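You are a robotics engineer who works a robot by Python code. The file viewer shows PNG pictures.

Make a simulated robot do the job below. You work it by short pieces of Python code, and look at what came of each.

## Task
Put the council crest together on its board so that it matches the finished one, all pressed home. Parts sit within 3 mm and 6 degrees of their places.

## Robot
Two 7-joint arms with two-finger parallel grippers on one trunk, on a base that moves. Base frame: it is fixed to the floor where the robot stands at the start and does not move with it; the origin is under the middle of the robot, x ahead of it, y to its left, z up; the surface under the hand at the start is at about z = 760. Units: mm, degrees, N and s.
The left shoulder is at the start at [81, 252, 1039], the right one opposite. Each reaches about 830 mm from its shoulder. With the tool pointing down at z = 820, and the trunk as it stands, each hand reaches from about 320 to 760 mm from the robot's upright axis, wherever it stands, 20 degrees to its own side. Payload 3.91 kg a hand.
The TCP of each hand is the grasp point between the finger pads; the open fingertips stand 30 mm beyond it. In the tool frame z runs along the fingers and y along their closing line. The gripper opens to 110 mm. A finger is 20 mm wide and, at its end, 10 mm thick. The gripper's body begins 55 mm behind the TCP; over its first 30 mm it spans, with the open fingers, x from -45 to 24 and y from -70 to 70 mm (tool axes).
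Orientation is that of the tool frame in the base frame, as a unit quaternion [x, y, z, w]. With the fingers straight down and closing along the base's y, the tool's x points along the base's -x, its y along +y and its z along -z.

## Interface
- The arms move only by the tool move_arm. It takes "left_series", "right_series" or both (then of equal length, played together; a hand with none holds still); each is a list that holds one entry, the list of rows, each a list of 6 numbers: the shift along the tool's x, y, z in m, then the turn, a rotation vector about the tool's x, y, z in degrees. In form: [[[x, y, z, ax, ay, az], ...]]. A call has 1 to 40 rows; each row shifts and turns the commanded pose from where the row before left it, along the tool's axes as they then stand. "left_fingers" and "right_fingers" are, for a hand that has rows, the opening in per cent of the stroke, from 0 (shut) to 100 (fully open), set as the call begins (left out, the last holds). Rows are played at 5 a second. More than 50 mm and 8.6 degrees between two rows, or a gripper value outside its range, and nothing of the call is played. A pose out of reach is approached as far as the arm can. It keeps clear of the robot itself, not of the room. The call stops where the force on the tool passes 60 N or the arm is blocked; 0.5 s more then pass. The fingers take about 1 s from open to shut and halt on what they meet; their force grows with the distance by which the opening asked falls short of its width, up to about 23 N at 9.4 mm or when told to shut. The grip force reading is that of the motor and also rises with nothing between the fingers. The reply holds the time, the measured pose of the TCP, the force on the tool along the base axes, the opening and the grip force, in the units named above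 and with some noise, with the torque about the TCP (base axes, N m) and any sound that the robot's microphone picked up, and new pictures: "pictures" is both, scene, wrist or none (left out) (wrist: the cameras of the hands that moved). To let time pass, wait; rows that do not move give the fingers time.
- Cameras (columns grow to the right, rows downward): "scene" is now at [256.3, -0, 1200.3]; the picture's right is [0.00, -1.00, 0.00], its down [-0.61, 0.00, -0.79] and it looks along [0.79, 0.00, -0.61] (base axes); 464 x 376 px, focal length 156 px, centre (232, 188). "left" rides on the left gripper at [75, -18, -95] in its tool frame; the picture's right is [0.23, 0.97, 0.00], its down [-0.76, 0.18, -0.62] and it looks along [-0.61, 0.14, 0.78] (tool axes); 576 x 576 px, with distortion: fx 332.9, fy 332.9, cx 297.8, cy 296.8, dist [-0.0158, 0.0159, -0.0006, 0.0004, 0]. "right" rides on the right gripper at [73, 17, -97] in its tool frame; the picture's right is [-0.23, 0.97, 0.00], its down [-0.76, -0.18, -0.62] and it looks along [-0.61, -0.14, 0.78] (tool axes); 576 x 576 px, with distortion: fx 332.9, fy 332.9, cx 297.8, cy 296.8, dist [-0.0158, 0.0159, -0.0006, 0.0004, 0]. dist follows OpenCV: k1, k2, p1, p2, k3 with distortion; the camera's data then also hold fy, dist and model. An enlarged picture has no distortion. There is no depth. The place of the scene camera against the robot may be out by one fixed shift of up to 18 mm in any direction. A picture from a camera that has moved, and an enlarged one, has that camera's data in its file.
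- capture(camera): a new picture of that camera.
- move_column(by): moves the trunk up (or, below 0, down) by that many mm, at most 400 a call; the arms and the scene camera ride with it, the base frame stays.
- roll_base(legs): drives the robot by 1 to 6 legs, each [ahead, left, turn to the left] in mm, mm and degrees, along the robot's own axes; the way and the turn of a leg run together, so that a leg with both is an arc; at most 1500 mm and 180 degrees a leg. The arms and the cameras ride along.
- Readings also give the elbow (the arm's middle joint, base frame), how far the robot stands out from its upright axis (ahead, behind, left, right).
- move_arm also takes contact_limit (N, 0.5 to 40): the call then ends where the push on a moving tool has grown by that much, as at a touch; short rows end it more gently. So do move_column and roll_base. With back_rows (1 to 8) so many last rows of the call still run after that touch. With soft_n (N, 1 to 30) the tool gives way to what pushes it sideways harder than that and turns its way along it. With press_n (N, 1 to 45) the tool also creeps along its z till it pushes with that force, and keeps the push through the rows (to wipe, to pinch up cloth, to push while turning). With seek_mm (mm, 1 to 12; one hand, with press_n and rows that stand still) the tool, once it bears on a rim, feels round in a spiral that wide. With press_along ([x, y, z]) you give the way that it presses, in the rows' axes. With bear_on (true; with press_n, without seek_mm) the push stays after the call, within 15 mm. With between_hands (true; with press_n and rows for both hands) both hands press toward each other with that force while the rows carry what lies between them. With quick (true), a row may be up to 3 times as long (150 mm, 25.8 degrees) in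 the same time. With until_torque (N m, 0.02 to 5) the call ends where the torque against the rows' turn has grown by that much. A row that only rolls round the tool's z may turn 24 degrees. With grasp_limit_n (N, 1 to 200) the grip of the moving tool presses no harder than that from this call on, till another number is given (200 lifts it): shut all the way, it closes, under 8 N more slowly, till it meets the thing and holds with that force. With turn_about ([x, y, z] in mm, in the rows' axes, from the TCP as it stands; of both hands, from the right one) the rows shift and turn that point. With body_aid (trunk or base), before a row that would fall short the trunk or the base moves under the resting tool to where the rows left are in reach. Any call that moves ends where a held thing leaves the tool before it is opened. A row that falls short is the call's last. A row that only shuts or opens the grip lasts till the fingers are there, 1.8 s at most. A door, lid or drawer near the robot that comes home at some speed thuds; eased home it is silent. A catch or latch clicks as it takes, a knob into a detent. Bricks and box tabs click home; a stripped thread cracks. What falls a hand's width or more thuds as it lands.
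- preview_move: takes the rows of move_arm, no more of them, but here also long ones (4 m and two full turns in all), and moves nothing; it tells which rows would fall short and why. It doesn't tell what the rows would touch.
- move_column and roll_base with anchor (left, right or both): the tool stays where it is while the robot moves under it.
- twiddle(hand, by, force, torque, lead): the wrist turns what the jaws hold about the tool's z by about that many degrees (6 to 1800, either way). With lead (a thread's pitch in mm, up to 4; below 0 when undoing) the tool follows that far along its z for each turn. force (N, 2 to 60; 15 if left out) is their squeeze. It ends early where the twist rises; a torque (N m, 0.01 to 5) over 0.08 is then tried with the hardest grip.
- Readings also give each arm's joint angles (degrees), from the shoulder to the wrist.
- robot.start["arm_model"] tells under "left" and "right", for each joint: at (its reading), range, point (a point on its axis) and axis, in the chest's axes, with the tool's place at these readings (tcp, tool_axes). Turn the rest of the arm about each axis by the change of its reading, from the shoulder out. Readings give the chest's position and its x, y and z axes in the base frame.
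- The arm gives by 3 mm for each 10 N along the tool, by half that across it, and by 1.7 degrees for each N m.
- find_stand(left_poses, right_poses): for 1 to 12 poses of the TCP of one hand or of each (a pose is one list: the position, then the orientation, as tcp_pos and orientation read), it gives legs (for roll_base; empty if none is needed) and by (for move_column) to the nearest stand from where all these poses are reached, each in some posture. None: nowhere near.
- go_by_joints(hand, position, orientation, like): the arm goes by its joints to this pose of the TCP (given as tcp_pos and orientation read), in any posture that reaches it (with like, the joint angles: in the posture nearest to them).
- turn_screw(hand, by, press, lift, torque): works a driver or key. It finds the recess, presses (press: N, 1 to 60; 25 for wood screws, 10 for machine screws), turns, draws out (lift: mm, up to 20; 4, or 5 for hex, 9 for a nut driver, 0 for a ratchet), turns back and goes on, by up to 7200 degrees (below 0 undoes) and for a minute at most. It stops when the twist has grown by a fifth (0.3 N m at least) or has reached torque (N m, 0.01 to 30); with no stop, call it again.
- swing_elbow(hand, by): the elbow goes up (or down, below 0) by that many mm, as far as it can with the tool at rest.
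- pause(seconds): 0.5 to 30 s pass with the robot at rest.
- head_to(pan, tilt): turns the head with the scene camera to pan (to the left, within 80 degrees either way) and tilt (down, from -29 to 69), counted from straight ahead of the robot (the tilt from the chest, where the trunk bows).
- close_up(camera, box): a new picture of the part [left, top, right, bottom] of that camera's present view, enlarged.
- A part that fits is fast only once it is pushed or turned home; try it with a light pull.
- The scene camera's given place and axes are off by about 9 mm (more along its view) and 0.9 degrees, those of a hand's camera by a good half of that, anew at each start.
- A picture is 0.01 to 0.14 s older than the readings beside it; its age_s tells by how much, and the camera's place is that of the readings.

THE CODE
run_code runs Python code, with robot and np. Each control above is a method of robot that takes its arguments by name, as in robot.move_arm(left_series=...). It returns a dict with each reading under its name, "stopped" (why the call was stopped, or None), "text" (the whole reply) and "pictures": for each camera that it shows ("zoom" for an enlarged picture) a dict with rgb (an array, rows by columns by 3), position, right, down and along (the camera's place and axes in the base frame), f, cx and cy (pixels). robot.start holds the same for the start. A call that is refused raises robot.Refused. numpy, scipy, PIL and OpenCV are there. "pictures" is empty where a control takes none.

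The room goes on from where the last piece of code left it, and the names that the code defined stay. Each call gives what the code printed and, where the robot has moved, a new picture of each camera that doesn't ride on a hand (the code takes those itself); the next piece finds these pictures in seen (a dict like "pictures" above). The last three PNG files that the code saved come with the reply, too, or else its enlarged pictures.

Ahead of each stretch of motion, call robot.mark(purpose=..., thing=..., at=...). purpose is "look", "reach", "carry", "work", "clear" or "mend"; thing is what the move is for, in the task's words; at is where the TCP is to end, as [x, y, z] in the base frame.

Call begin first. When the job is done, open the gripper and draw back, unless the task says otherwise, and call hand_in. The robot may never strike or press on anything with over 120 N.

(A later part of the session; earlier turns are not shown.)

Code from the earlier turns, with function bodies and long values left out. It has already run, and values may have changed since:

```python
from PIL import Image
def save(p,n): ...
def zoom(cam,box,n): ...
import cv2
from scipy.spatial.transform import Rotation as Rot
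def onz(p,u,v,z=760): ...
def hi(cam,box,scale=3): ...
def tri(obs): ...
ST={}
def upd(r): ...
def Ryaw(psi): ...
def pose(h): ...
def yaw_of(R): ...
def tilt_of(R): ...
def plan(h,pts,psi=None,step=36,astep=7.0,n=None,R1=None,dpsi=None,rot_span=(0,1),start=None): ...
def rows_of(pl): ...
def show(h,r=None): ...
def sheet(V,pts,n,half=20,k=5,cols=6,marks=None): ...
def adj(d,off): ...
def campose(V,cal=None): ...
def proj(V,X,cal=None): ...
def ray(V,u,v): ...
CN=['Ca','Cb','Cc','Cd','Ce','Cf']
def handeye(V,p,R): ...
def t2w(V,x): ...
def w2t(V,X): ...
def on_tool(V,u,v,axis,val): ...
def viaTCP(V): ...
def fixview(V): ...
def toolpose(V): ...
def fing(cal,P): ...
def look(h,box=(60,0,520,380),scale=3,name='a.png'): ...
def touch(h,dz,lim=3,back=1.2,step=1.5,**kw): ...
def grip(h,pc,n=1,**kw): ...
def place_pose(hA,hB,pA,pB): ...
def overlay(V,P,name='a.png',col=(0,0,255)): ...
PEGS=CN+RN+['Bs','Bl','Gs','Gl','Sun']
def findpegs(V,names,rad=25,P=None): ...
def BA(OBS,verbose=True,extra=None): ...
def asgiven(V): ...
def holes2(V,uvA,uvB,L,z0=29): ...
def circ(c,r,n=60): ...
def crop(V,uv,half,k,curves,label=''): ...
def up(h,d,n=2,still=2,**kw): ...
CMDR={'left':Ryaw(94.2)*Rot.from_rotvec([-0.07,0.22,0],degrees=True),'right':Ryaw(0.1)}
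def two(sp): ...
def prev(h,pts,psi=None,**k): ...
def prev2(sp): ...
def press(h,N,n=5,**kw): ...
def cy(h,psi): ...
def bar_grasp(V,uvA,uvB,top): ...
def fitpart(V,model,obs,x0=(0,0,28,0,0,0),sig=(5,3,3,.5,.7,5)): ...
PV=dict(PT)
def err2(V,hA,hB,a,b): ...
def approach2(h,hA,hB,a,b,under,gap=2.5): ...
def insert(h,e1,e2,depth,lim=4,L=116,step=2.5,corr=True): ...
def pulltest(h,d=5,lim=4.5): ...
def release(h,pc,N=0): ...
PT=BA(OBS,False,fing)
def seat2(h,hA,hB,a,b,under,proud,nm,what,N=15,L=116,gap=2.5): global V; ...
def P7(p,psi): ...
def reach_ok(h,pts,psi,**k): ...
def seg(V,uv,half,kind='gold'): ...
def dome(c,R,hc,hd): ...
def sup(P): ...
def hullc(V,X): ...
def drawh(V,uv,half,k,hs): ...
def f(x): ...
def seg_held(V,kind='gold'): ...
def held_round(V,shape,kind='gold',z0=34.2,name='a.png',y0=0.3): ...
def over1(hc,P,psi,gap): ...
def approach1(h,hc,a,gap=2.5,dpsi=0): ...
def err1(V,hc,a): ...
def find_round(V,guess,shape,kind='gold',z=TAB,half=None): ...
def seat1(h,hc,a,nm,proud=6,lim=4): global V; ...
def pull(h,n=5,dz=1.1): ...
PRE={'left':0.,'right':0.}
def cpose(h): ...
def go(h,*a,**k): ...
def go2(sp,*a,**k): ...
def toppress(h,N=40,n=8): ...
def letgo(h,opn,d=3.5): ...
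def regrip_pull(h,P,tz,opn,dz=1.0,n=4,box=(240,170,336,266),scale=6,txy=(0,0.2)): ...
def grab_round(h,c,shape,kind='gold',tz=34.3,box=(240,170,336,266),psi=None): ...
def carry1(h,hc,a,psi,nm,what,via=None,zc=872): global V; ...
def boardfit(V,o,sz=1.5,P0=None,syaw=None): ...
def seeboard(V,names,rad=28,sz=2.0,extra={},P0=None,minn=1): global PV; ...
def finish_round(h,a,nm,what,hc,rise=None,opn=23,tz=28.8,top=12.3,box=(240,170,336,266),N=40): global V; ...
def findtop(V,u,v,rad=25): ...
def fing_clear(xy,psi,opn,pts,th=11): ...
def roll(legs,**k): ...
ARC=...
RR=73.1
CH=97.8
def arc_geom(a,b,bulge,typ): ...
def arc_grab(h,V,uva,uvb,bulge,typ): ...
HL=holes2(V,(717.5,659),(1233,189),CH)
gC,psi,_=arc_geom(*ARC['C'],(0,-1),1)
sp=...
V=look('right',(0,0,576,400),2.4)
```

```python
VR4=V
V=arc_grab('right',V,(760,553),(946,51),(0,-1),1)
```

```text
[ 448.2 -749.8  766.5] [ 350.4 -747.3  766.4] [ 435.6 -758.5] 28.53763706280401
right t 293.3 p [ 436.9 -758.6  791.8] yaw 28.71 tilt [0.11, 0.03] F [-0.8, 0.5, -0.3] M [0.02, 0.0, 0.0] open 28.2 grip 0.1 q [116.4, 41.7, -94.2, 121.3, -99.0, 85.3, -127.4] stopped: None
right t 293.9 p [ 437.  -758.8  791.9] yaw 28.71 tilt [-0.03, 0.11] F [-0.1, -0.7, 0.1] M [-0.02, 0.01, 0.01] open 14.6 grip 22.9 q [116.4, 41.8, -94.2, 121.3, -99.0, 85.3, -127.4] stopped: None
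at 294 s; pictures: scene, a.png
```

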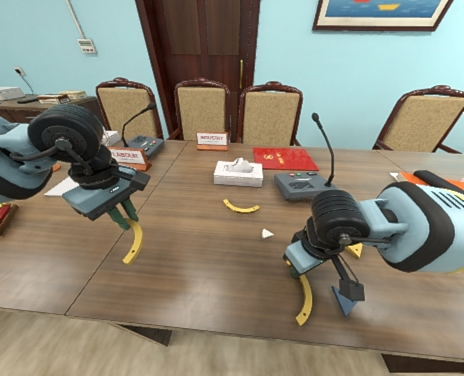

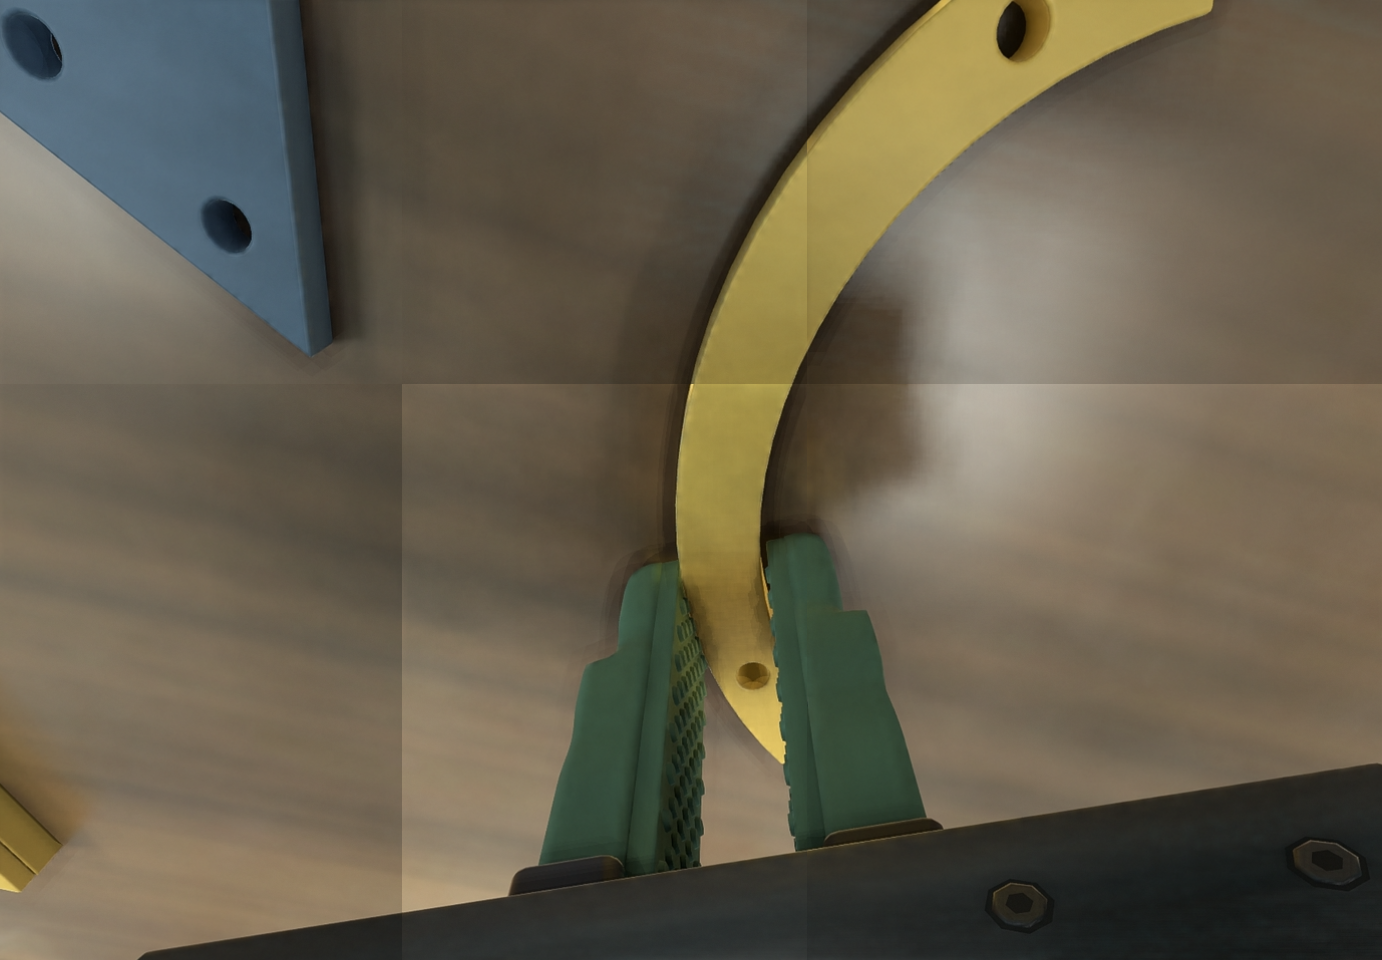

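```python
VR5=V
HR=holes2(V,(753,676),(1025,28),CH); print(HR)
robot.mark(purpose='carry',thing='two ring arcs to the board',at=[527,276,809])
r=go('right',[(438,-764,840),(455,-830,890),(465,-870,900)],10)
def roll_to(x,y,hd=0.):
    bx,by,bh=ST['robot x, y, heading']; m=np.radians((bh+hd)/2); d=np.array([x-bx,y-by])
    return roll([[float(d@[np.cos(m),np.sin(m)]),float(d@[-np.sin(m),np.cos(m)]),float(hd-bh)]])
r=roll_to(0,175)
```

```text
(array([-14.3,   0.5,  24.4]), array([69.8, 50.4, 24.4]))
right t 295.9 p [ 462.6 -870.6  898.5] yaw 10.10 tilt [-0.23, -0.02] F [0.3, 0.0, -0.4] M [0.0, -0.01, -0.01] open 14.6 grip 22.8 q [128.0, 58.9, -85.6, 119.6, -84.0, 95.6, -127.8] stopped: None
left t 303.2 p [477.3 441.6 900. ] yaw 68.08 tilt [-0.28, -0.19] F [0.0, 0.4, -0.4] M [0.02, 0.0, 0.0] open 14.3 grip 23.3 q [119.1, 54.7, -74.8, 115.1, -87.5, 101.9, -51.0] stopped: None
right t 303.2 p [451.3 -87.9 899.5] yaw 8.38 tilt [-0.33, -0.14] F [-0.1, 0.1, 1.5] M [0.0, -0.01, -0.02] open 14.6 grip 22.6 q [128.0, 58.8, -85.6, 119.5, -84.1, 95.6, -127.8] stopped: None
[-0.8, 188.6, -0.8] [65.7, 183.2, 1047.8]
at 303 s; pictures: scene
```

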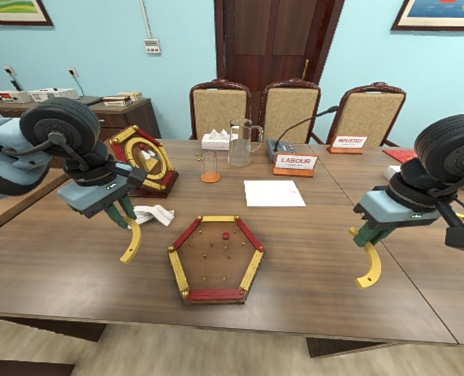

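```python
def carry2(h,H,a,b,nm,what,under=10,gap=22,via=None,psi_near=None,**k):
    global V
    xy,psi=place_pose(H[0],H[1],PT[a],PT[b]); z=max(PT[a][2],PT[b][2])+H[0][2]+under+gap
    p=pose(h)[0]; d=xy-p[:2]; d/=np.linalg.norm(d)
    robot.mark(purpose='carry',thing=what,at=[xy[0],xy[1],809])
    pts=(via or [])+[(xy[0]-12*d[0],xy[1]-12*d[1],z+18),(xy[0],xy[1],z)]
    if not reach_ok(h,pts+[(xy[0],xy[1],803)],psi,rot_span=(0,0.8),**k): return False
    go(h,pts,psi,still=1,rot_span=(0,0.92),**k)
    V=look(h,(0,0,576,400),2.4); seeboard(V,nm,P0=PT,rad=34); err2(V,H[0],H[1],a,b)
    overlay(V,{**PV,'hA':t2w(V,H[0]),'hB':t2w(V,H[1])}); return True
nm=['Rc','Rf','Bl','Gl','Bs','Gs','Ra','Rb','Cf']
carry2('left',HL,'Rd','Re',nm,'ring arc to the top')
```

```text
left t 305.8 p [526.  275.9 841.3] yaw 122.36 tilt [-0.0, 0.0] F [0.1, -0.1, -0.5] M [-0.02, 0.02, -0.04] open 14.3 grip 23.5 q [116.1, 26.4, -81.1, 97.4, -96.1, 96.4, 13.1] stopped: None
board shift [-0.48, 1.16, -0.02, 0.03, 0.0, 0.17] res {'Bl': [-0.2, 0.4], 'Bs': [0.1, -0.4], 'Ra': [0.4, 0.6], 'Rb': [-0.3, -0.7]}
peg minus hole (tool): [-1.1 -0.4 32.9] [-1.  -0.7 32.8]
Cb (np.float64(1085.4), np.float64(921.2)); Cc (np.float64(699.0), np.float64(866.2)); Cd (np.float64(502.5), np.float64(483.5)); Ra (np.float64(1300.5), np.float64(686.2)); Rb (np.float64(1128.7), np.float64(788.0)); Rc (np.float64(771.1), np.float64(728.9)); Rd (np.float64(714.7), np.float64(576.6)); Re (np.float64(1122.0), np.float64(172.8)); Rf (np.float64(1370.4), np.float64(239.6)); Bs (np.float64(1241.8), np.float64(525.4)); Bl (np.float64(1158.0), np.float64(499.4)); Gs (np.float64(998.2), np.float64(703.8)); Gl (np.float64(972.8), np.float64(607.4)); Sun (np.float64(1028.7), np.float64(346.2)); hA (np.float64(717.5), np.float64(659.0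)); hB (np.float64(1233.0), np.float64(189.0));
at 306 s; pictures: scene, a.png
```

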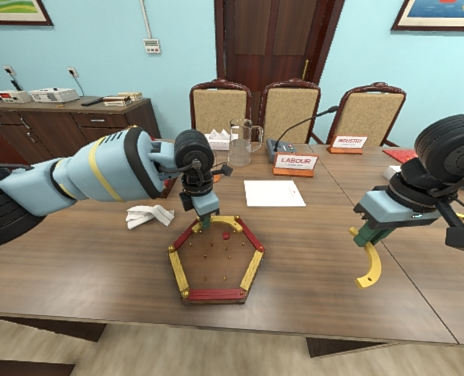

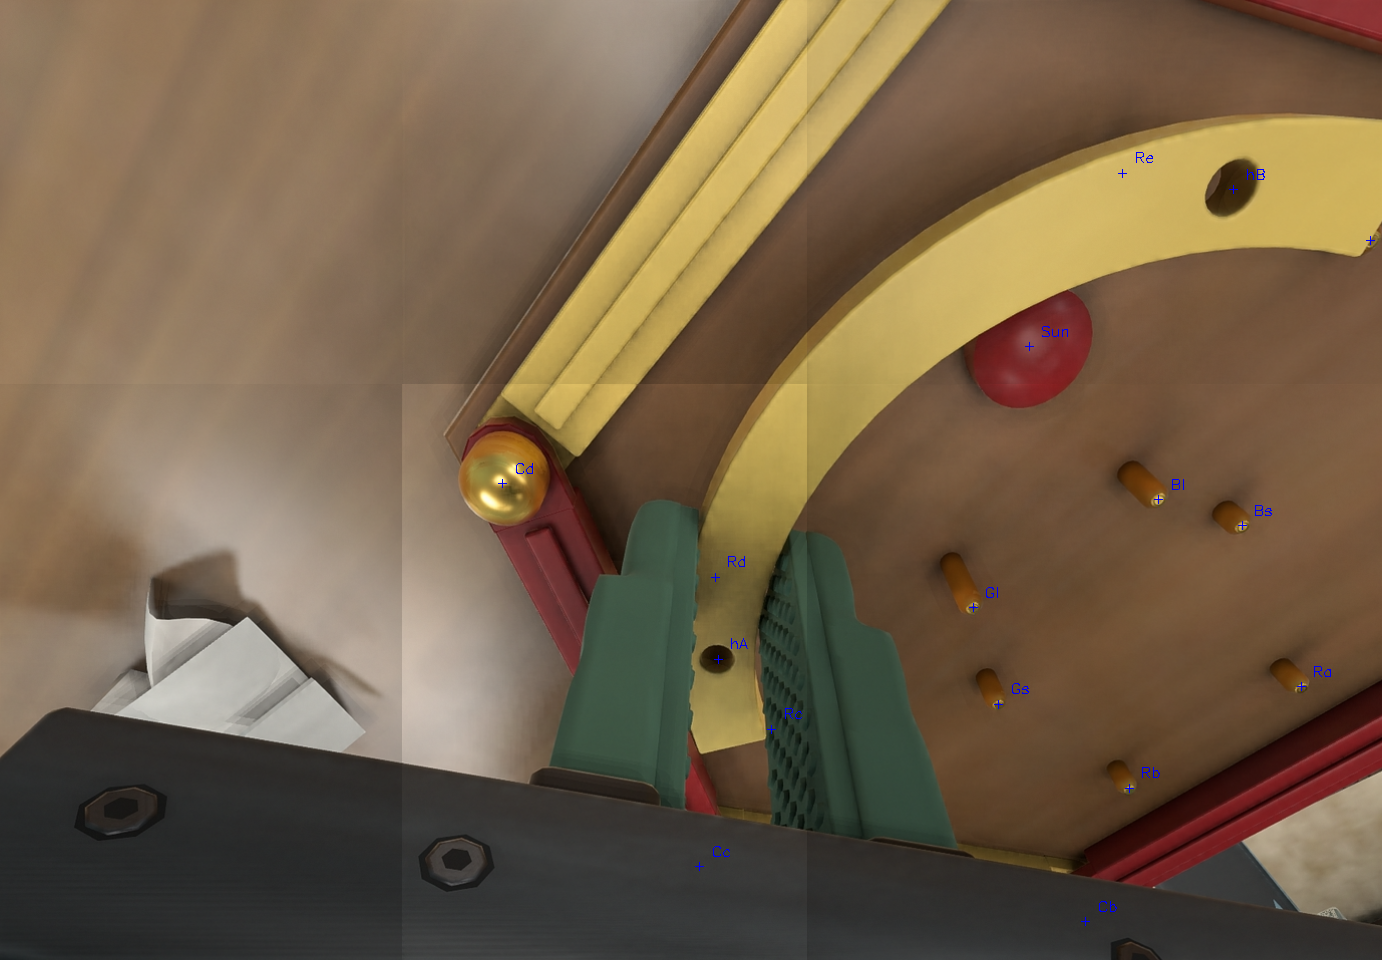

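```python
def findtop(V,u,v,rad=25):
    im=V['rgb']; m_=int(rad+22)
    u0,v0=int(max(0,u-m_)),int(max(0,v-m_)); w=im[v0:int(v+m_),u0:int(u+m_)].astype(np.float32)
    if w.size==0: return None
    w=cv2.GaussianBlur(w,(0,0),0.7)
    Y=w[...,1]-0.55*w[...,0]-0.35*w[...,2]; Y=Y-max(np.median(Y),-3)
    yy,xx=np.mgrid[:Y.shape[0],:Y.shape[1]]; near=np.hypot(xx+u0-u,yy+v0-v)<rad+4
    if not near.any(): return None
    pk=Y[near].max()
    if pk<14: return None
    m=cv2.morphologyEx((Y>max(10,0.45*pk)).astype(np.uint8),cv2.MORPH_CLOSE,np.ones((3,3),np.uint8))
    n,lab,st,ce=cv2.connectedComponentsWithStats(m); best=None
    for i in range(1,n):
        if not 12<=st[i,4]<=700 or max(st[i,2],st[i,3])>34: continue
        if st[i,1]+v0<=1 or st[i,0]+u0<=1 or st[i,0]+st[i,2]+u0>=im.shape[1]-1: continue
        M=cv2.moments(cv2.convexHull(np.argwhere(lab==i)[:,::-1].astype(np.int32)))
        if M['m00']<=0: continue
        c=np.array([M['m10']/M['m00']+u0,M['m01']/M['m00']+v0]); d=np.hypot(*(c-[u,v])); sc=Y[lab==i].sum()
        if d<rad and (best is None or sc>best[0]): best=(sc,c)
    return None if best is None else tuple(float(x) for x in best[1])
def insert2(h,hA,hB,e1,e2,depth,lim=4,step=1.8):
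    rows=[]
    if max(np.hypot(*e1[:2]),np.hypot(*e2[:2]))>0.5:
        d0=(hA-hB)[:2]; d1=(hA+e1-hB-e2)[:2]; a=np.arctan2(d0[0]*d1[1]-d0[1]*d1[0],d0@d1)
        m=(hA+hB)/2; t=m+(e1+e2)/2-Rot.from_euler('z',a).apply(m)
        rows=[[float(t[0]/1000),float(t[1]/1000),0.0005,0,0,float(np.degrees(a))]]; CMDR[h]=CMDR[h]*Rot.from_euler('z',a)
    n=int(np.ceil(depth/step)); rows+=[[0,0,depth/n/1000,0,0,0]]*n; z0=pose(h)[0][2]
    r=upd(robot.move_arm(**{h+'_series':[rows]},contact_limit=lim)); show(h,r); print('   sank',round(z0-pose(h)[0][2],1)); return r
def seat_two(h,H,a,b,under,nm,travel,gap=3,lim=4):
    global V
    hA,hB=H
    approach2(h,hA,hB,a,b,under,gap)
    V=look(h,(0,0,576,400),2.4); seeboard(V,nm,minn=2); e1,e2=err2(V,hA,hB,a,b)
    if max(np.hypot(*e1[:2]),np.hypot(*e2[:2]))>2.2: print('NOT ALIGNED'); return None
    insert2(h,hA,hB,e1,e2,min(e1[2],e2[2])-under+travel+4,lim=lim)
    V=look(h,(0,0,576,400),2.4); seeboard(V,nm,sz=4); return err2(V,hA,hB,a,b)
HL=(HL[0],on_tool(V,1231,187,2,24.7)); print(HL,np.linalg.norm(HL[0]-HL[1]))
nm=['Bl','Gl','Bs','Gs','Ra','Rb']
seeboard(V,nm,P0=PT)
e=seat_two('left',HL,'Rd','Re',10,nm,8.6)
```

```text
(array([-15.6,   1.3,  24.3]), array([70.1, 48.5, 24.7])) 97.84225593643423
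board shift [-0.44, 1.22, 0.1, 0.0, 0.01, 0.18] res {'Bl': [-0.2, 0.3], 'Gl': [0.2, -0.0], 'Bs': [0.1, -0.5], 'Gs': [0.2, 0.2], 'Ra': [0.2, 0.2], 'Rb': [-0.5, -0.2]}
left t 307.4 p [525.9 276.5 821.5] yaw 122.77 tilt [-0.01, -0.26] F [-0.3, 0.1, -0.3] M [0.02, -0.02, 0.05] open 14.3 grip 23.3 q [114.4, 26.6, -82.0, 97.2, -97.8, 94.8, 13.1] stopped: None
board shift [-0.95, -0.84, -1.16, 0.01, 0.01, 0.16] res {'Bl': [-0.3, 0.5], 'Gl': [0.3, 0.1], 'Bs': [0.2, -0.3], 'Gs': [-0.1, -0.3], 'Ra': [0.5, -0.3], 'Rb': [-0.8, 0.4]}
peg minus hole (tool): [-0.5  0.9 14.3] [-0.6  1.1 13.4]
left t 310.0 p [525.9 277.3 809.5] yaw 122.26 tilt [-0.1, 0.06] F [0.0, -0.5, -0.4] M [-0.05, -0.02, -0.01] open 14.3 grip 23.0 q [113.2, 26.7, -82.7, 97.1, -99.0, 93.7, 12.5] stopped: stopped in row 10 (left hand): the force on the tool changed by as much as was asked; the commanded pose now lies on the row's line, as far along as the tool got
   sank 12.0
board shift [0.5, 0.5, 1.1, -0.04, -0.02, -0.09] res {'Bl': [-0.2, 0.3], 'Gl': [0.3, -0.3], 'Bs': [-0.2, -0.7], 'Gs': [0.3, 0.2], 'Rb': [-0.2, 0.7]}
peg minus hole (tool): [0.  0.7 1.1] [0.2 0.3 0.7]
at 310 s; pictures: scene, a.png
```

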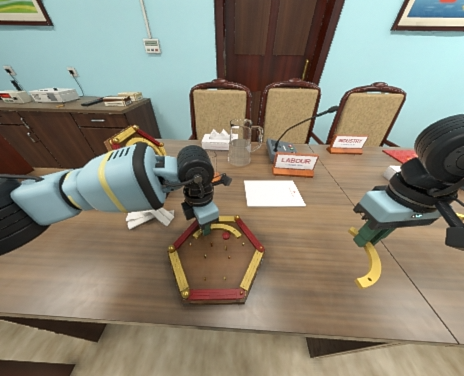

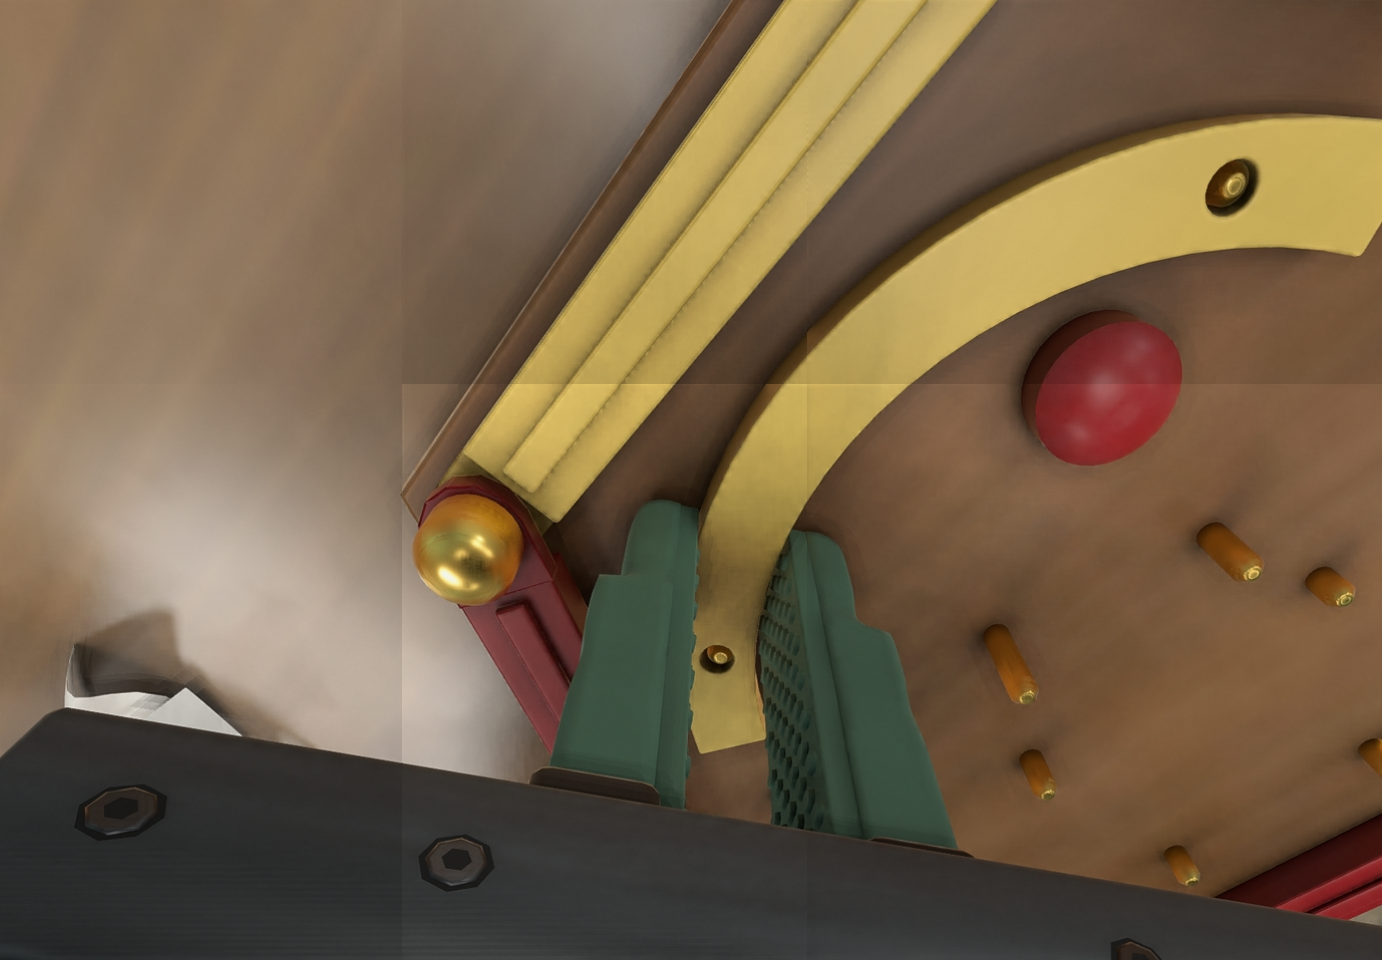

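```python
def finish_flat(h,nm,what,ztop,opn,N=42,box=(240,170,336,266),n=4):
    """part just seated in the grip with its top at tool z ztop: let go, press from above at the same spot, regrip, pull"""
    global V
    V0=look(h,(0,0,576,400),2.4,None); P0=seeboard(V0,nm,sz=3); G=t2w(V0,np.array([0,0.2,ztop]))
    Cc=np.mean([P0[k] for k in CN],0)
    robot.mark(purpose='work',thing='press the '+what+' home from above',at=(pose(h)[0]+[0,0,32.7-ztop]).tolist())
    grip(h,opn); d=32.7-ztop+3.5
    upd(robot.move_arm(**{h+'_series':[[[0,0,-d/2000,0,0,0]]*2]}))
    grip(h,0); toppress(h,N,9)
    V=look(h,(0,0,576,400),2.4); P1=seeboard(V,nm,sz=3)
    ks=list(P0); a=np.array([P0[k] for k in ks]); b=np.array([P1[k] for k in ks])
    Rr,_=Rot.align_vectors(b-b.mean(0),a-a.mean(0)); G=Rr.apply(G-a.mean(0))+b.mean(0); print('grip point in tool',w2t(V,G))
    robot.mark(purpose='work',thing='light pull on the '+what,at=(pose(h)[0]-[0,0,32.7-ztop]).tolist())
    held=regrip_pull(h,G,ztop+0.5,opn,box=box,n=n); print('HELD' if held else 'LOOSE'); return held
held=finish_flat('left',nm,'top ring arc',24.3,20)
```

```text
board shift [-0.03, -0.01, -0.05, -0.04, -0.02, 0.02] res {'Bl': [-0.2, 0.3], 'Gl': [0.3, -0.2], 'Bs': [-0.2, -0.9], 'Gs': [0.4, 0.2], 'Rb': [-0.3, 0.7]}
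left t 310.5 p [525.4 278.7 808.6] yaw 122.26 tilt [-0.1, 0.06] F [-0.3, 0.6, -0.5] M [0.02, 0.03, 0.03] open 22.2 grip 0.1 q [113.2, 26.8, -82.6, 97.3, -99.0, 93.7, 12.4] stopped: None
left t 312.0 p [525.3 278.8 820.4] yaw 122.26 tilt [-0.1, 0.06] F [-0.3, -0.5, 0.3] M [0.02, -0.02, 0.0] open 0.0 grip 17.6 q [114.1, 26.9, -82.0, 97.6, -98.0, 94.7, 12.7] stopped: None
left t 314.0 p [525.8 277.9 817.2] yaw 122.26 tilt [0.26, -0.01] F [-4.5, 5.8, 41.0] M [0.24, 0.31, -0.02] open 0.0 grip 17.3 q [113.7, 26.7, -82.0, 97.2, -98.7, 94.5, 12.3] stopped: None
board shift [0.79, -0.46, -0.94, -0.0, -0.01, 0.05] res {'Bl': [-0.3, 0.4], 'Gl': [0.1, 0.1], 'Bs': [0.2, -0.6], 'Gs': [0.3, -0.6], 'Rb': [-0.2, 0.7]}
grip point in tool [ 1.3  0.2 32.9]
left t 315.5 p [524.3 279.5 821. ] yaw 122.36 tilt [-0.0, 0.0] F [0.0, 0.9, -0.2] M [-0.01, -0.03, 0.0] open 0.0 grip 17.3 q [113.9, 26.9, -81.7, 97.6, -98.2, 94.9, 12.6] stopped: None
left t 316.1 p [526.5 277.7 818.8] yaw 122.36 tilt [-0.0, 0.0] F [-0.2, -0.7, 0.2] M [0.0, 0.01, 0.01] open 22.0 grip 0.1 q [113.8, 26.9, -81.7, 97.6, -98.3, 94.8, 12.6] stopped: None
left t 316.9 p [526.7 277.1 810.5] yaw 122.36 tilt [-0.0, 0.0] F [0.1, 0.3, -0.1] M [0.0, 0.04, -0.03] open 22.0 grip 0.0 q [113.0, 26.7, -82.2, 97.2, -99.1, 94.1, 12.4] stopped: None
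left t 317.5 p [526.7 277.3 810.5] yaw 122.36 tilt [-0.0, 0.0] F [-0.7, -0.5, -0.5] M [-0.01, 0.0, 0.02] open 14.4 grip 22.9 q [113.0, 26.7, -82.2, 97.2, -99.1, 94.1, 12.3] stopped: None
left t 319.0 p [524.5 277.4 813.5] yaw 122.36 tilt [-0.0, 0.0] F [0.3, -0.7, 0.0] M [0.02, -0.03, 0.01] open 14.4 grip 22.8 q [113.3, 26.8, -82.0, 97.4, -98.8, 94.4, 12.5] stopped: None
   pull mean F [0.0, -0.17, -0.35]
LOOSE
at 319 s; pictures: scene, a.png, b.png
```

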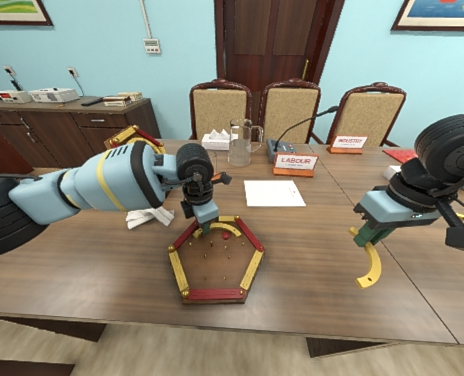

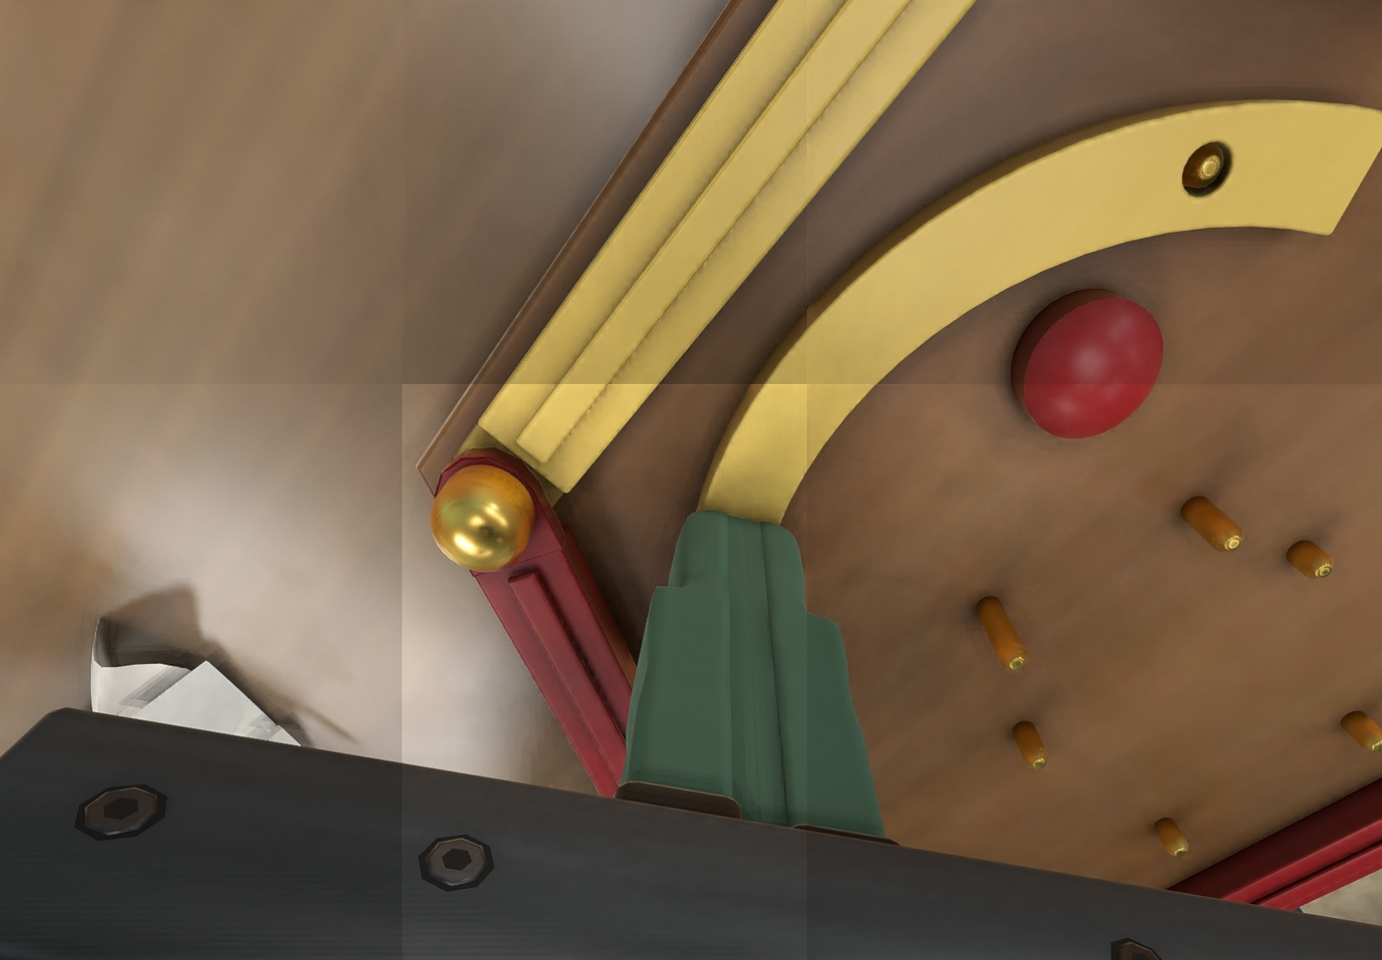

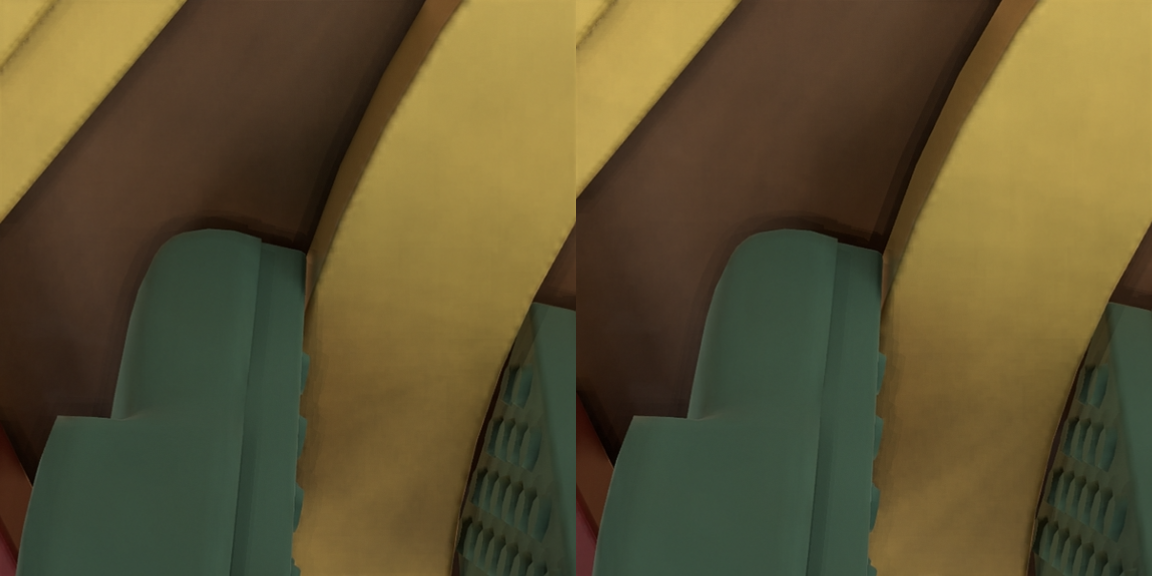

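```python
robot.mark(purpose='work',thing='press the top ring arc home over both pegs and the middle',at=[515,288,818])
letgo('left',20,3.6)
V=look('left',(0,0,576,400),2.4,None); P=seeboard(V,nm,sz=3); Gp=t2w(V,np.array([0,0.2,24.5])); yw=yaw_of(pose('left')[1])
Cc=np.mean([P[k] for k in CN],0); mid=(P['Rd']+P['Re'])/2; dm=(mid-Cc)[:2]; dm/=np.linalg.norm(dm); mid[:2]=Cc[:2]+RR*dm
zt=P['Rd'][2]+1.3+32.8
upd(robot.move_arm(left_series=[[[0,0,-0.0075,0,0,0]]*2])); grip('left',0)
for i,Q in enumerate([P['Rd'],P['Re'],mid]):
    p=pose('left')[0]; PRE['left']*=1.15
    go('left',([p+[0,0,9],(Q[0],Q[1],zt+9)] if i else [])+[(Q[0],Q[1],zt+3.5)],step=22)
    toppress('left',44,9)
V=look('left',(0,0,576,400),2.4)
p=pose('left')[0]; PRE['left']*=1.15
robot.mark(purpose='work',thing='light pull on the top ring arc',at=[Gp[0],Gp[1],810])
go('left',[p+[0,0,9],(Gp[0],Gp[1],zt+9)],step=20); grip('left',20)
V=look('left',(0,0,576,400),2.4,None); P1=seeboard(V,nm,sz=3); Gp=Gp+(P1['Rd']-P['Rd'])
go('left',[over1(np.array([0,0.2,24.8]),Gp,yw,0)],step=8,still=1); grip('left',0)
G0=look('left',(440,30,536,126),6,None); held=pull('left',4,1.0); G1=look('left',(440,30,536,126),6,None); print(held)
Image.fromarray(np.hstack([G0['rgb'],G1['rgb']])).save('b.png')
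```

```text
left t 320.1 p [525.9 278.1 809.4] yaw 122.36 tilt [-0.0, 0.0] F [-1.4, 0.2, -0.2] M [0.02, 0.0, 0.0] open 22.3 grip 0.2 q [113.0, 26.8, -82.2, 97.3, -99.2, 94.1, 12.4] stopped: None
board shift [0.14, 0.91, -0.2, 0.01, 0.03, -0.05] res {'Bl': [-0.0, 0.5], 'Gl': [-0.0, -0.1], 'Bs': [0.2, -0.6], 'Gs': [0.1, 0.4], 'Rb': [-0.3, -0.3]}
left t 321.4 p [525.1 278.  825.3] yaw 122.36 tilt [-0.05, 0.16] F [0.9, -0.6, -0.7] M [0.03, -0.02, 0.04] open 0.0 grip 17.1 q [114.2, 26.8, -81.3, 97.6, -97.9, 95.4, 12.7] stopped: None
left t 322.1 p [517.3 289.4 822.2] yaw 122.36 tilt [-0.05, 0.16] F [-0.4, -0.2, 0.3] M [0.01, 0.01, -0.02] open 0.0 grip 17.1 q [113.5, 29.2, -81.3, 100.6, -98.1, 95.1, 13.2] stopped: None
left t 324.0 p [517.1 289.6 817.5] yaw 122.26 tilt [0.16, 0.05] F [-4.5, 6.0, 44.9] M [0.2, 0.4, -0.03] open 0.0 grip 16.6 q [113.0, 29.0, -81.3, 100.0, -98.7, 94.9, 12.8] stopped: None
left t 326.0 p [524.1 191.6 817.5] yaw 122.36 tilt [-0.0, 0.0] F [0.2, -1.1, 0.2] M [-0.01, -0.02, -0.01] open 0.0 grip 17.0 q [114.0, 13.0, -82.1, 88.1, -99.7, 95.3, 16.9] stopped: None
left t 328.2 p [523.1 191.6 817.6] yaw 122.26 tilt [0.17, 0.3] F [-3.2, 3.0, 43.6] M [0.21, 0.32, 0.08] open 0.0 grip 16.5 q [113.7, 12.9, -82.0, 87.7, -100.1, 95.1, 16.6] stopped: None
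left t 329.8 p [539.3 243.2 817.6] yaw 122.36 tilt [0.06, 0.1] F [0.2, -0.4, 1.9] M [0.02, 0.0, -0.04] open 0.0 grip 17.3 q [113.6, 20.3, -81.3, 90.6, -99.5, 95.1, 12.0] stopped: None
left t 331.8 p [539.2 243.1 817.5] yaw 122.26 tilt [0.37, 0.19] F [-2.5, 5.0, 43.5] M [0.25, 0.26, 0.01] open 0.0 grip 16.9 q [113.4, 20.1, -81.2, 90.2, -99.9, 95.0, 11.7] stopped: None
left t 333.5 p [526.3 277.8 822.5] yaw 122.36 tilt [0.06, 0.1] F [0.7, -0.1, 0.5] M [0.0, 0.01, 0.01] open 0.0 grip 17.1 q [113.2, 26.7, -80.3, 97.5, -98.8, 96.0, 12.4] stopped: None
left t 334.0 p [526.4 277.8 822.8] yaw 122.36 tilt [0.06, 0.1] F [0.4, 0.1, 0.9] M [0.0, 0.02, 0.02] open 22.2 grip 0.0 q [113.2, 26.7, -80.3, 97.5, -98.7, 96.0, 12.4] stopped: None
board shift [0.02, -0.93, 0.42, 0.0, -0.02, -0.11] res {'Bl': [-0.1, 0.3], 'Gl': [0.1, -0.3], 'Bs': [-0.0, 0.1], 'Gs': [-0.0, -0.2], 'Ra': [0.3, -0.4], 'Rb': [-0.2, 0.5]}
left t 335.1 p [524.1 277.7 810.5] yaw 122.36 tilt [0.06, 0.1] F [0.3, 0.2, -0.6] M [0.02, 0.0, 0.0] open 22.2 grip 0.0 q [112.0, 26.5, -81.0, 97.4, -99.9, 94.9, 12.5] stopped: None
left t 335.7 p [524.3 277.7 810.5] yaw 122.36 tilt [0.06, 0.1] F [0.2, 0.5, 1.5] M [0.02, -0.05, 0.0] open 14.5 grip 22.8 q [112.0, 26.5, -81.0, 97.4, -99.9, 94.9, 12.5] stopped: None
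left t 337.2 p [524.4 277.  812.9] yaw 122.36 tilt [0.06, 0.1] F [-0.3, -0.1, -0.8] M [-0.01, -0.01, 0.03] open 13.9 grip 23.1 q [112.3, 26.5, -80.9, 97.4, -99.7, 95.1, 12.5] stopped: None
   pull mean F [0.03, 0.06, 0.04]
False
at 337 s; pictures: scene, a.png, b.png
```

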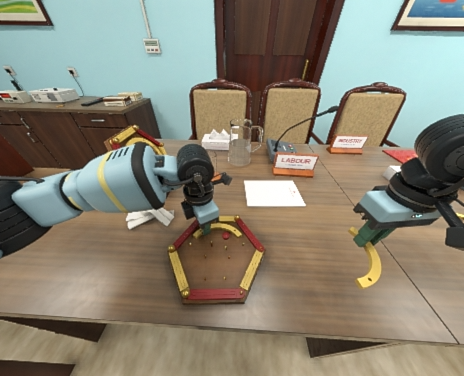

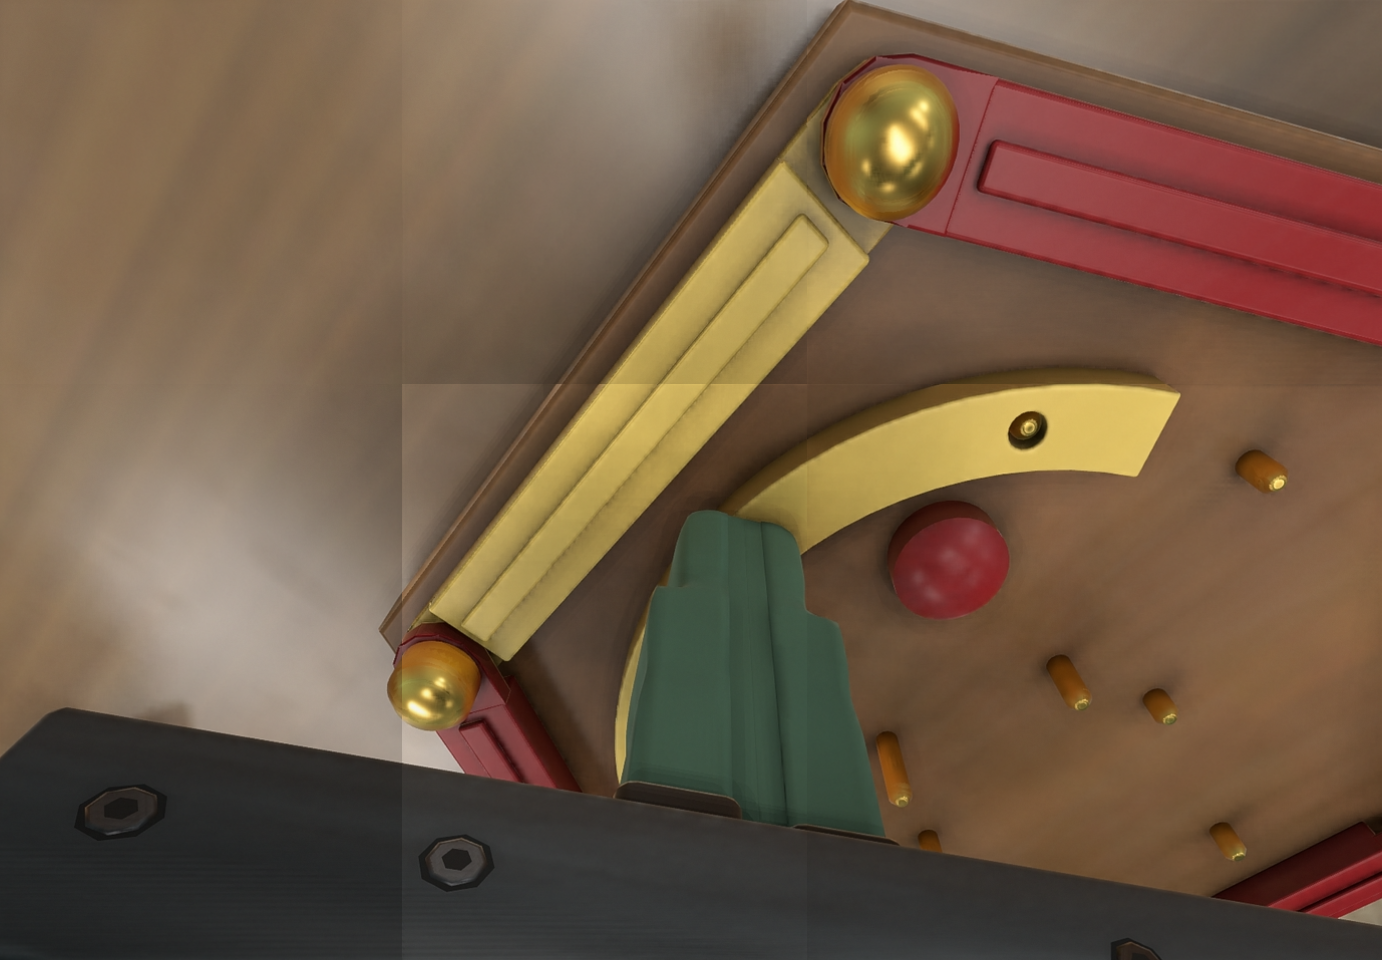

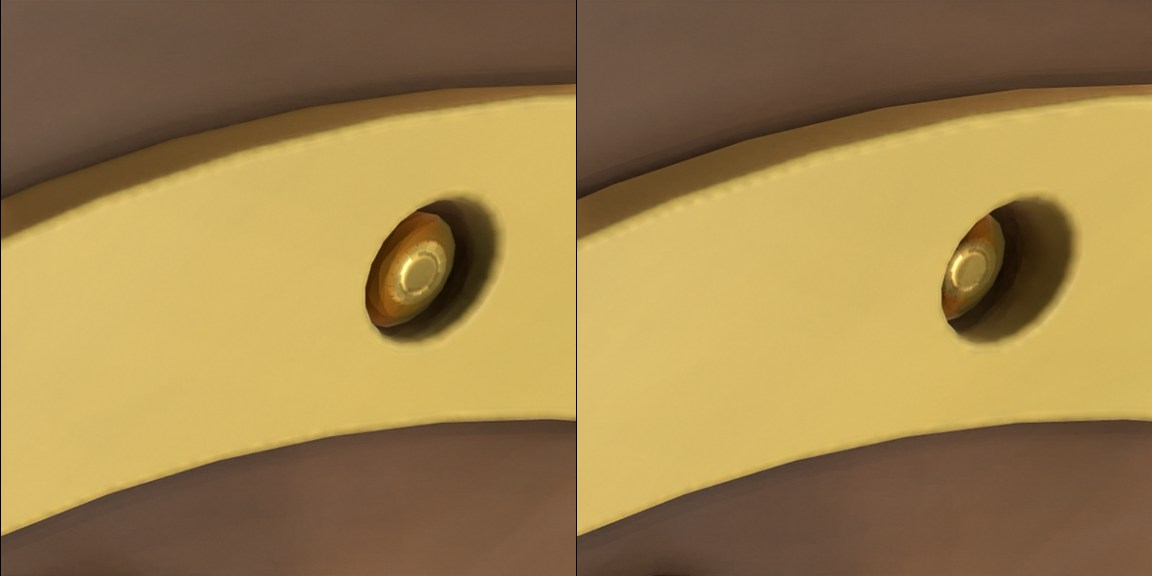

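```python
def toppress(h,N=40,n=8):
    r=press(h,N,n); PRE[h]=0.44*max(0,ST[h+'_contact_force'][2]); return r
PT.update({k:PV[k] for k in PEGS})
robot.mark(purpose='work',thing='seat the top ring arc',at=[525,278,809])
r=press('left',10,5)
robot.mark(purpose='clear',thing='top ring arc',at=[460,460,900])
r=release('left',20,10)
r=go('left',[(523,283,852),(490,380,895),(460,465,905)],55)
nm=['Rb','Rc','Bl','Gl','Bs','Gs','Cf','Ca']
carry2('right',HR,'Rf','Ra',nm,'ring arc to the lower right',via=[(462,60,892)])
```

```text
left t 338.4 p [524.9 276.7 809.9] yaw 122.36 tilt [0.16, 0.05] F [-0.3, 0.9, 9.7] M [0.13, 0.12, 0.04] open 13.9 grip 23.0 q [112.0, 26.5, -81.0, 97.2, -100.1, 94.9, 12.4] stopped: None
left t 339.1 p [525.5 277.  808.7] yaw 122.36 tilt [0.1, -0.06] F [0.0, 0.5, -0.7] M [0.03, 0.02, 0.01] open 22.1 grip 0.0 q [111.9, 26.5, -81.0, 97.3, -100.1, 94.9, 12.4] stopped: None
left t 341.9 p [459.1 464.4 906.6] yaw 55.03 tilt [-0.05, 0.1] F [-0.2, 0.7, 0.2] M [0.0, -0.01, -0.01] open 22.1 grip 0.1 q [118.1, 59.7, -72.1, 118.6, -86.1, 102.8, -65.5] stopped: None
right t 344.2 p [471.  164.2 838.6] yaw 4.59 tilt [-0.11, -0.23] F [-0.5, -0.2, 0.0] M [-0.04, -0.03, 0.02] open 14.6 grip 22.9 q [122.9, 16.7, -90.7, 101.2, -91.0, 89.2, -100.7] stopped: None
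board shift [1.68, 0.5, 1.09, 0.03, -0.0, -0.3] res {'Bl': [0.1, -0.6], 'Gl': [-0.0, -0.2], 'Bs': [0.3, 0.3], 'Gs': [-0.2, 0.2], 'Cf': [-0.3, 0.2]}
peg minus hole (tool): [-1.3  0.5 29.7] [-2.1  1.3 29.7]
Cd (np.float64(1311.1), np.float64(808.0)); Ce (np.float64(857.4), np.float64(871.1)); Cf (np.float64(529.4), np.float64(597.3)); Ra (np.float64(973.6), np.float64(54.1)); Rd (np.float64(1298.4), np.float64(651.2)); Re (np.float64(871.4), np.float64(720.7)); Rf (np.float64(752.0), np.float64(601.7)); Bs (np.float64(919.0), np.float64(402.2)); Bl (np.float64(978.4), np.float64(518.6)); Gs (np.float64(1275.3), np.float64(345.3)); Gl (np.float64(1186.8), np.float64(545.5)); Sun (np.float64(970.6), np.float64(654.7)); hA (np.float64(753.0), np.float64(676.0)); hB (np.float64(1025.0), np.float64(28.0));
at 344 s; pictures: scene, a.png
```

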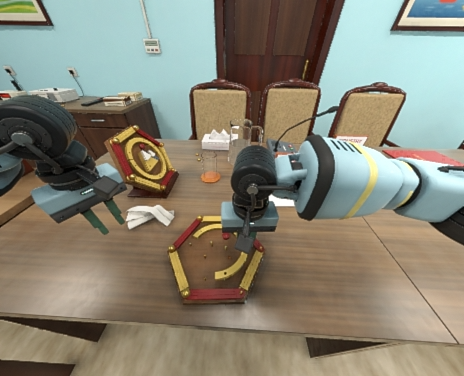

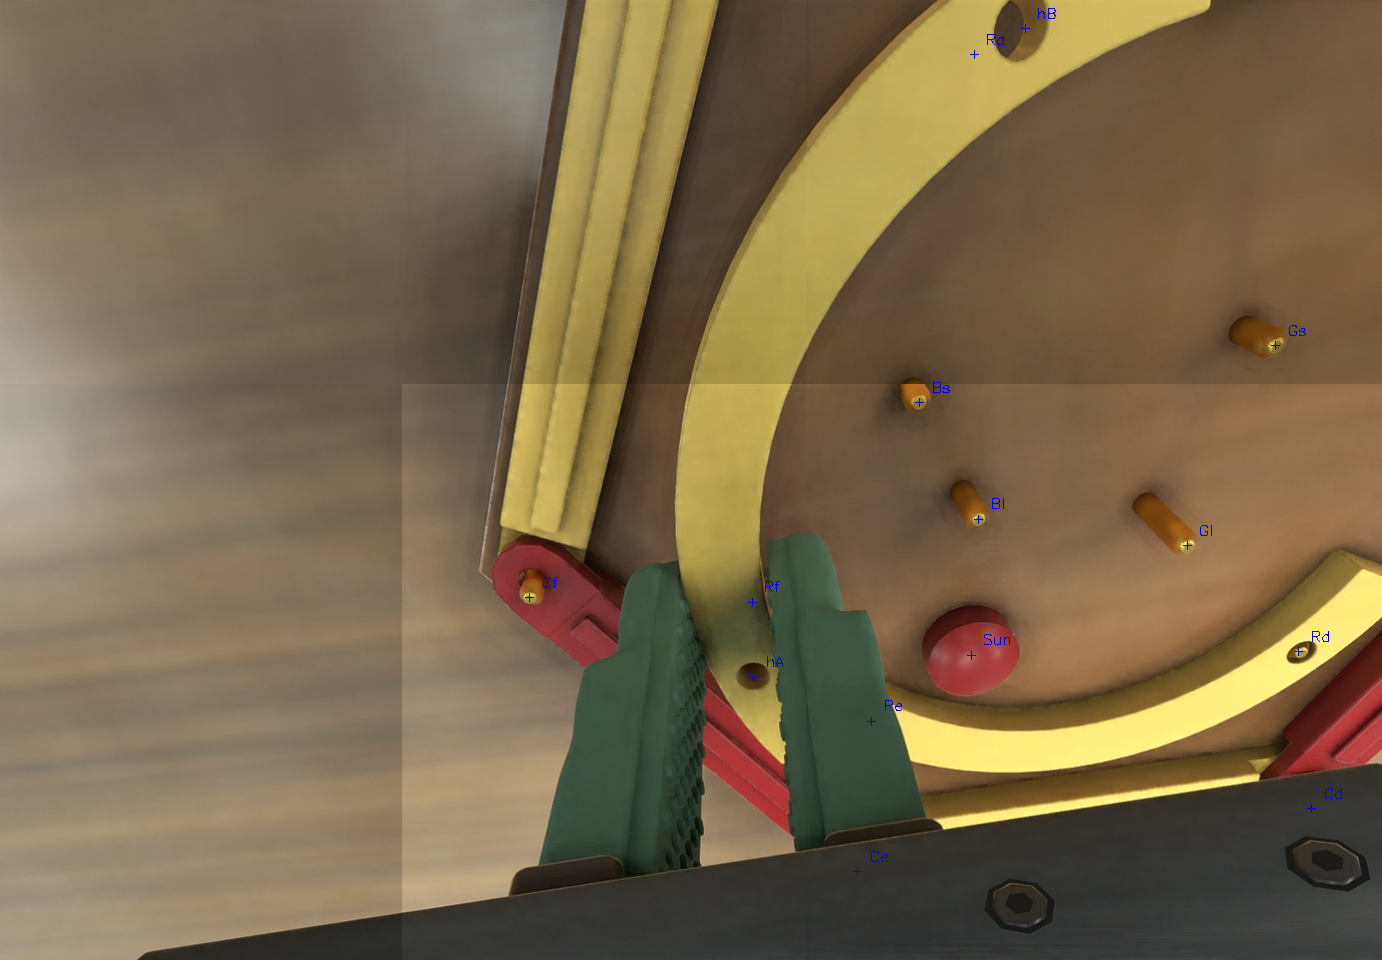

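```python
def far_hole(V,near,uv,L=CH):
    zs=np.linspace(near[2]-3,near[2]+4,141); d=[abs(np.linalg.norm(on_tool(V,*uv,2,z)-near)-L) for z in zs]
    z=zs[int(np.argmin(d))]; z=near[2]+np.clip(z-near[2],-0.5,1.2); return on_tool(V,*uv,2,z)
HR=(HR[0],far_hole(V,HR[0],(1021,28))); print(HR,np.linalg.norm(HR[0]-HR[1]))
nm=['Bl','Gl','Bs','Gs','Cf']
e=seat_two('right',HR,'Rf','Ra',10,nm,8.6)
```

```text
(array([-14.3,   0.5,  24.4]), array([69.9, 50.3, 25.4])) 97.7982188224761
right t 345.3 p [473.2 165.9 822.9] yaw 3.44 tilt [0.0, 0.0] F [0.6, 0.3, -0.4] M [0.01, -0.02, -0.01] open 14.6 grip 22.6 q [121.5, 16.4, -91.7, 100.4, -92.5, 88.1, -100.0] stopped: None
board shift [0.41, 0.04, -0.7, -0.01, 0.01, -0.14] res {'Bl': [-0.0, -0.4], 'Gl': [0.6, 0.3], 'Bs': [-0.2, 0.1], 'Gs': [-0.3, 0.1], 'Cf': [-0.0, -0.1]}
peg minus hole (tool): [ 0.5 -0.7 14.6] [ 0.6 -1.2 13.8]
right t 348.2 p [472.7 163.2 809.5] yaw 3.44 tilt [0.11, 0.0] F [0.3, -0.3, 0.6] M [-0.01, -0.01, -0.03] open 14.6 grip 22.8 q [120.3, 16.5, -92.6, 100.3, -94.0, 87.1, -100.1] stopped: stopped in row 11 (right hand): the force on the tool changed by as much as was asked; the commanded pose now lies on the row's line, as far along as the tool got
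   sank 13.4
board shift [-0.46, -1.8, 0.2, -0.03, 0.0, -0.0] res {'Bl': [-0.5, -0.8], 'Gl': [0.5, 0.4], 'Bs': [-0.2, 0.4], 'Cf': [0.2, -0.1]}
peg minus hole (tool): [0.4 0.3 1. ] [ 0.5 -0.2  0.1]
at 348 s; pictures: scene, a.png
```

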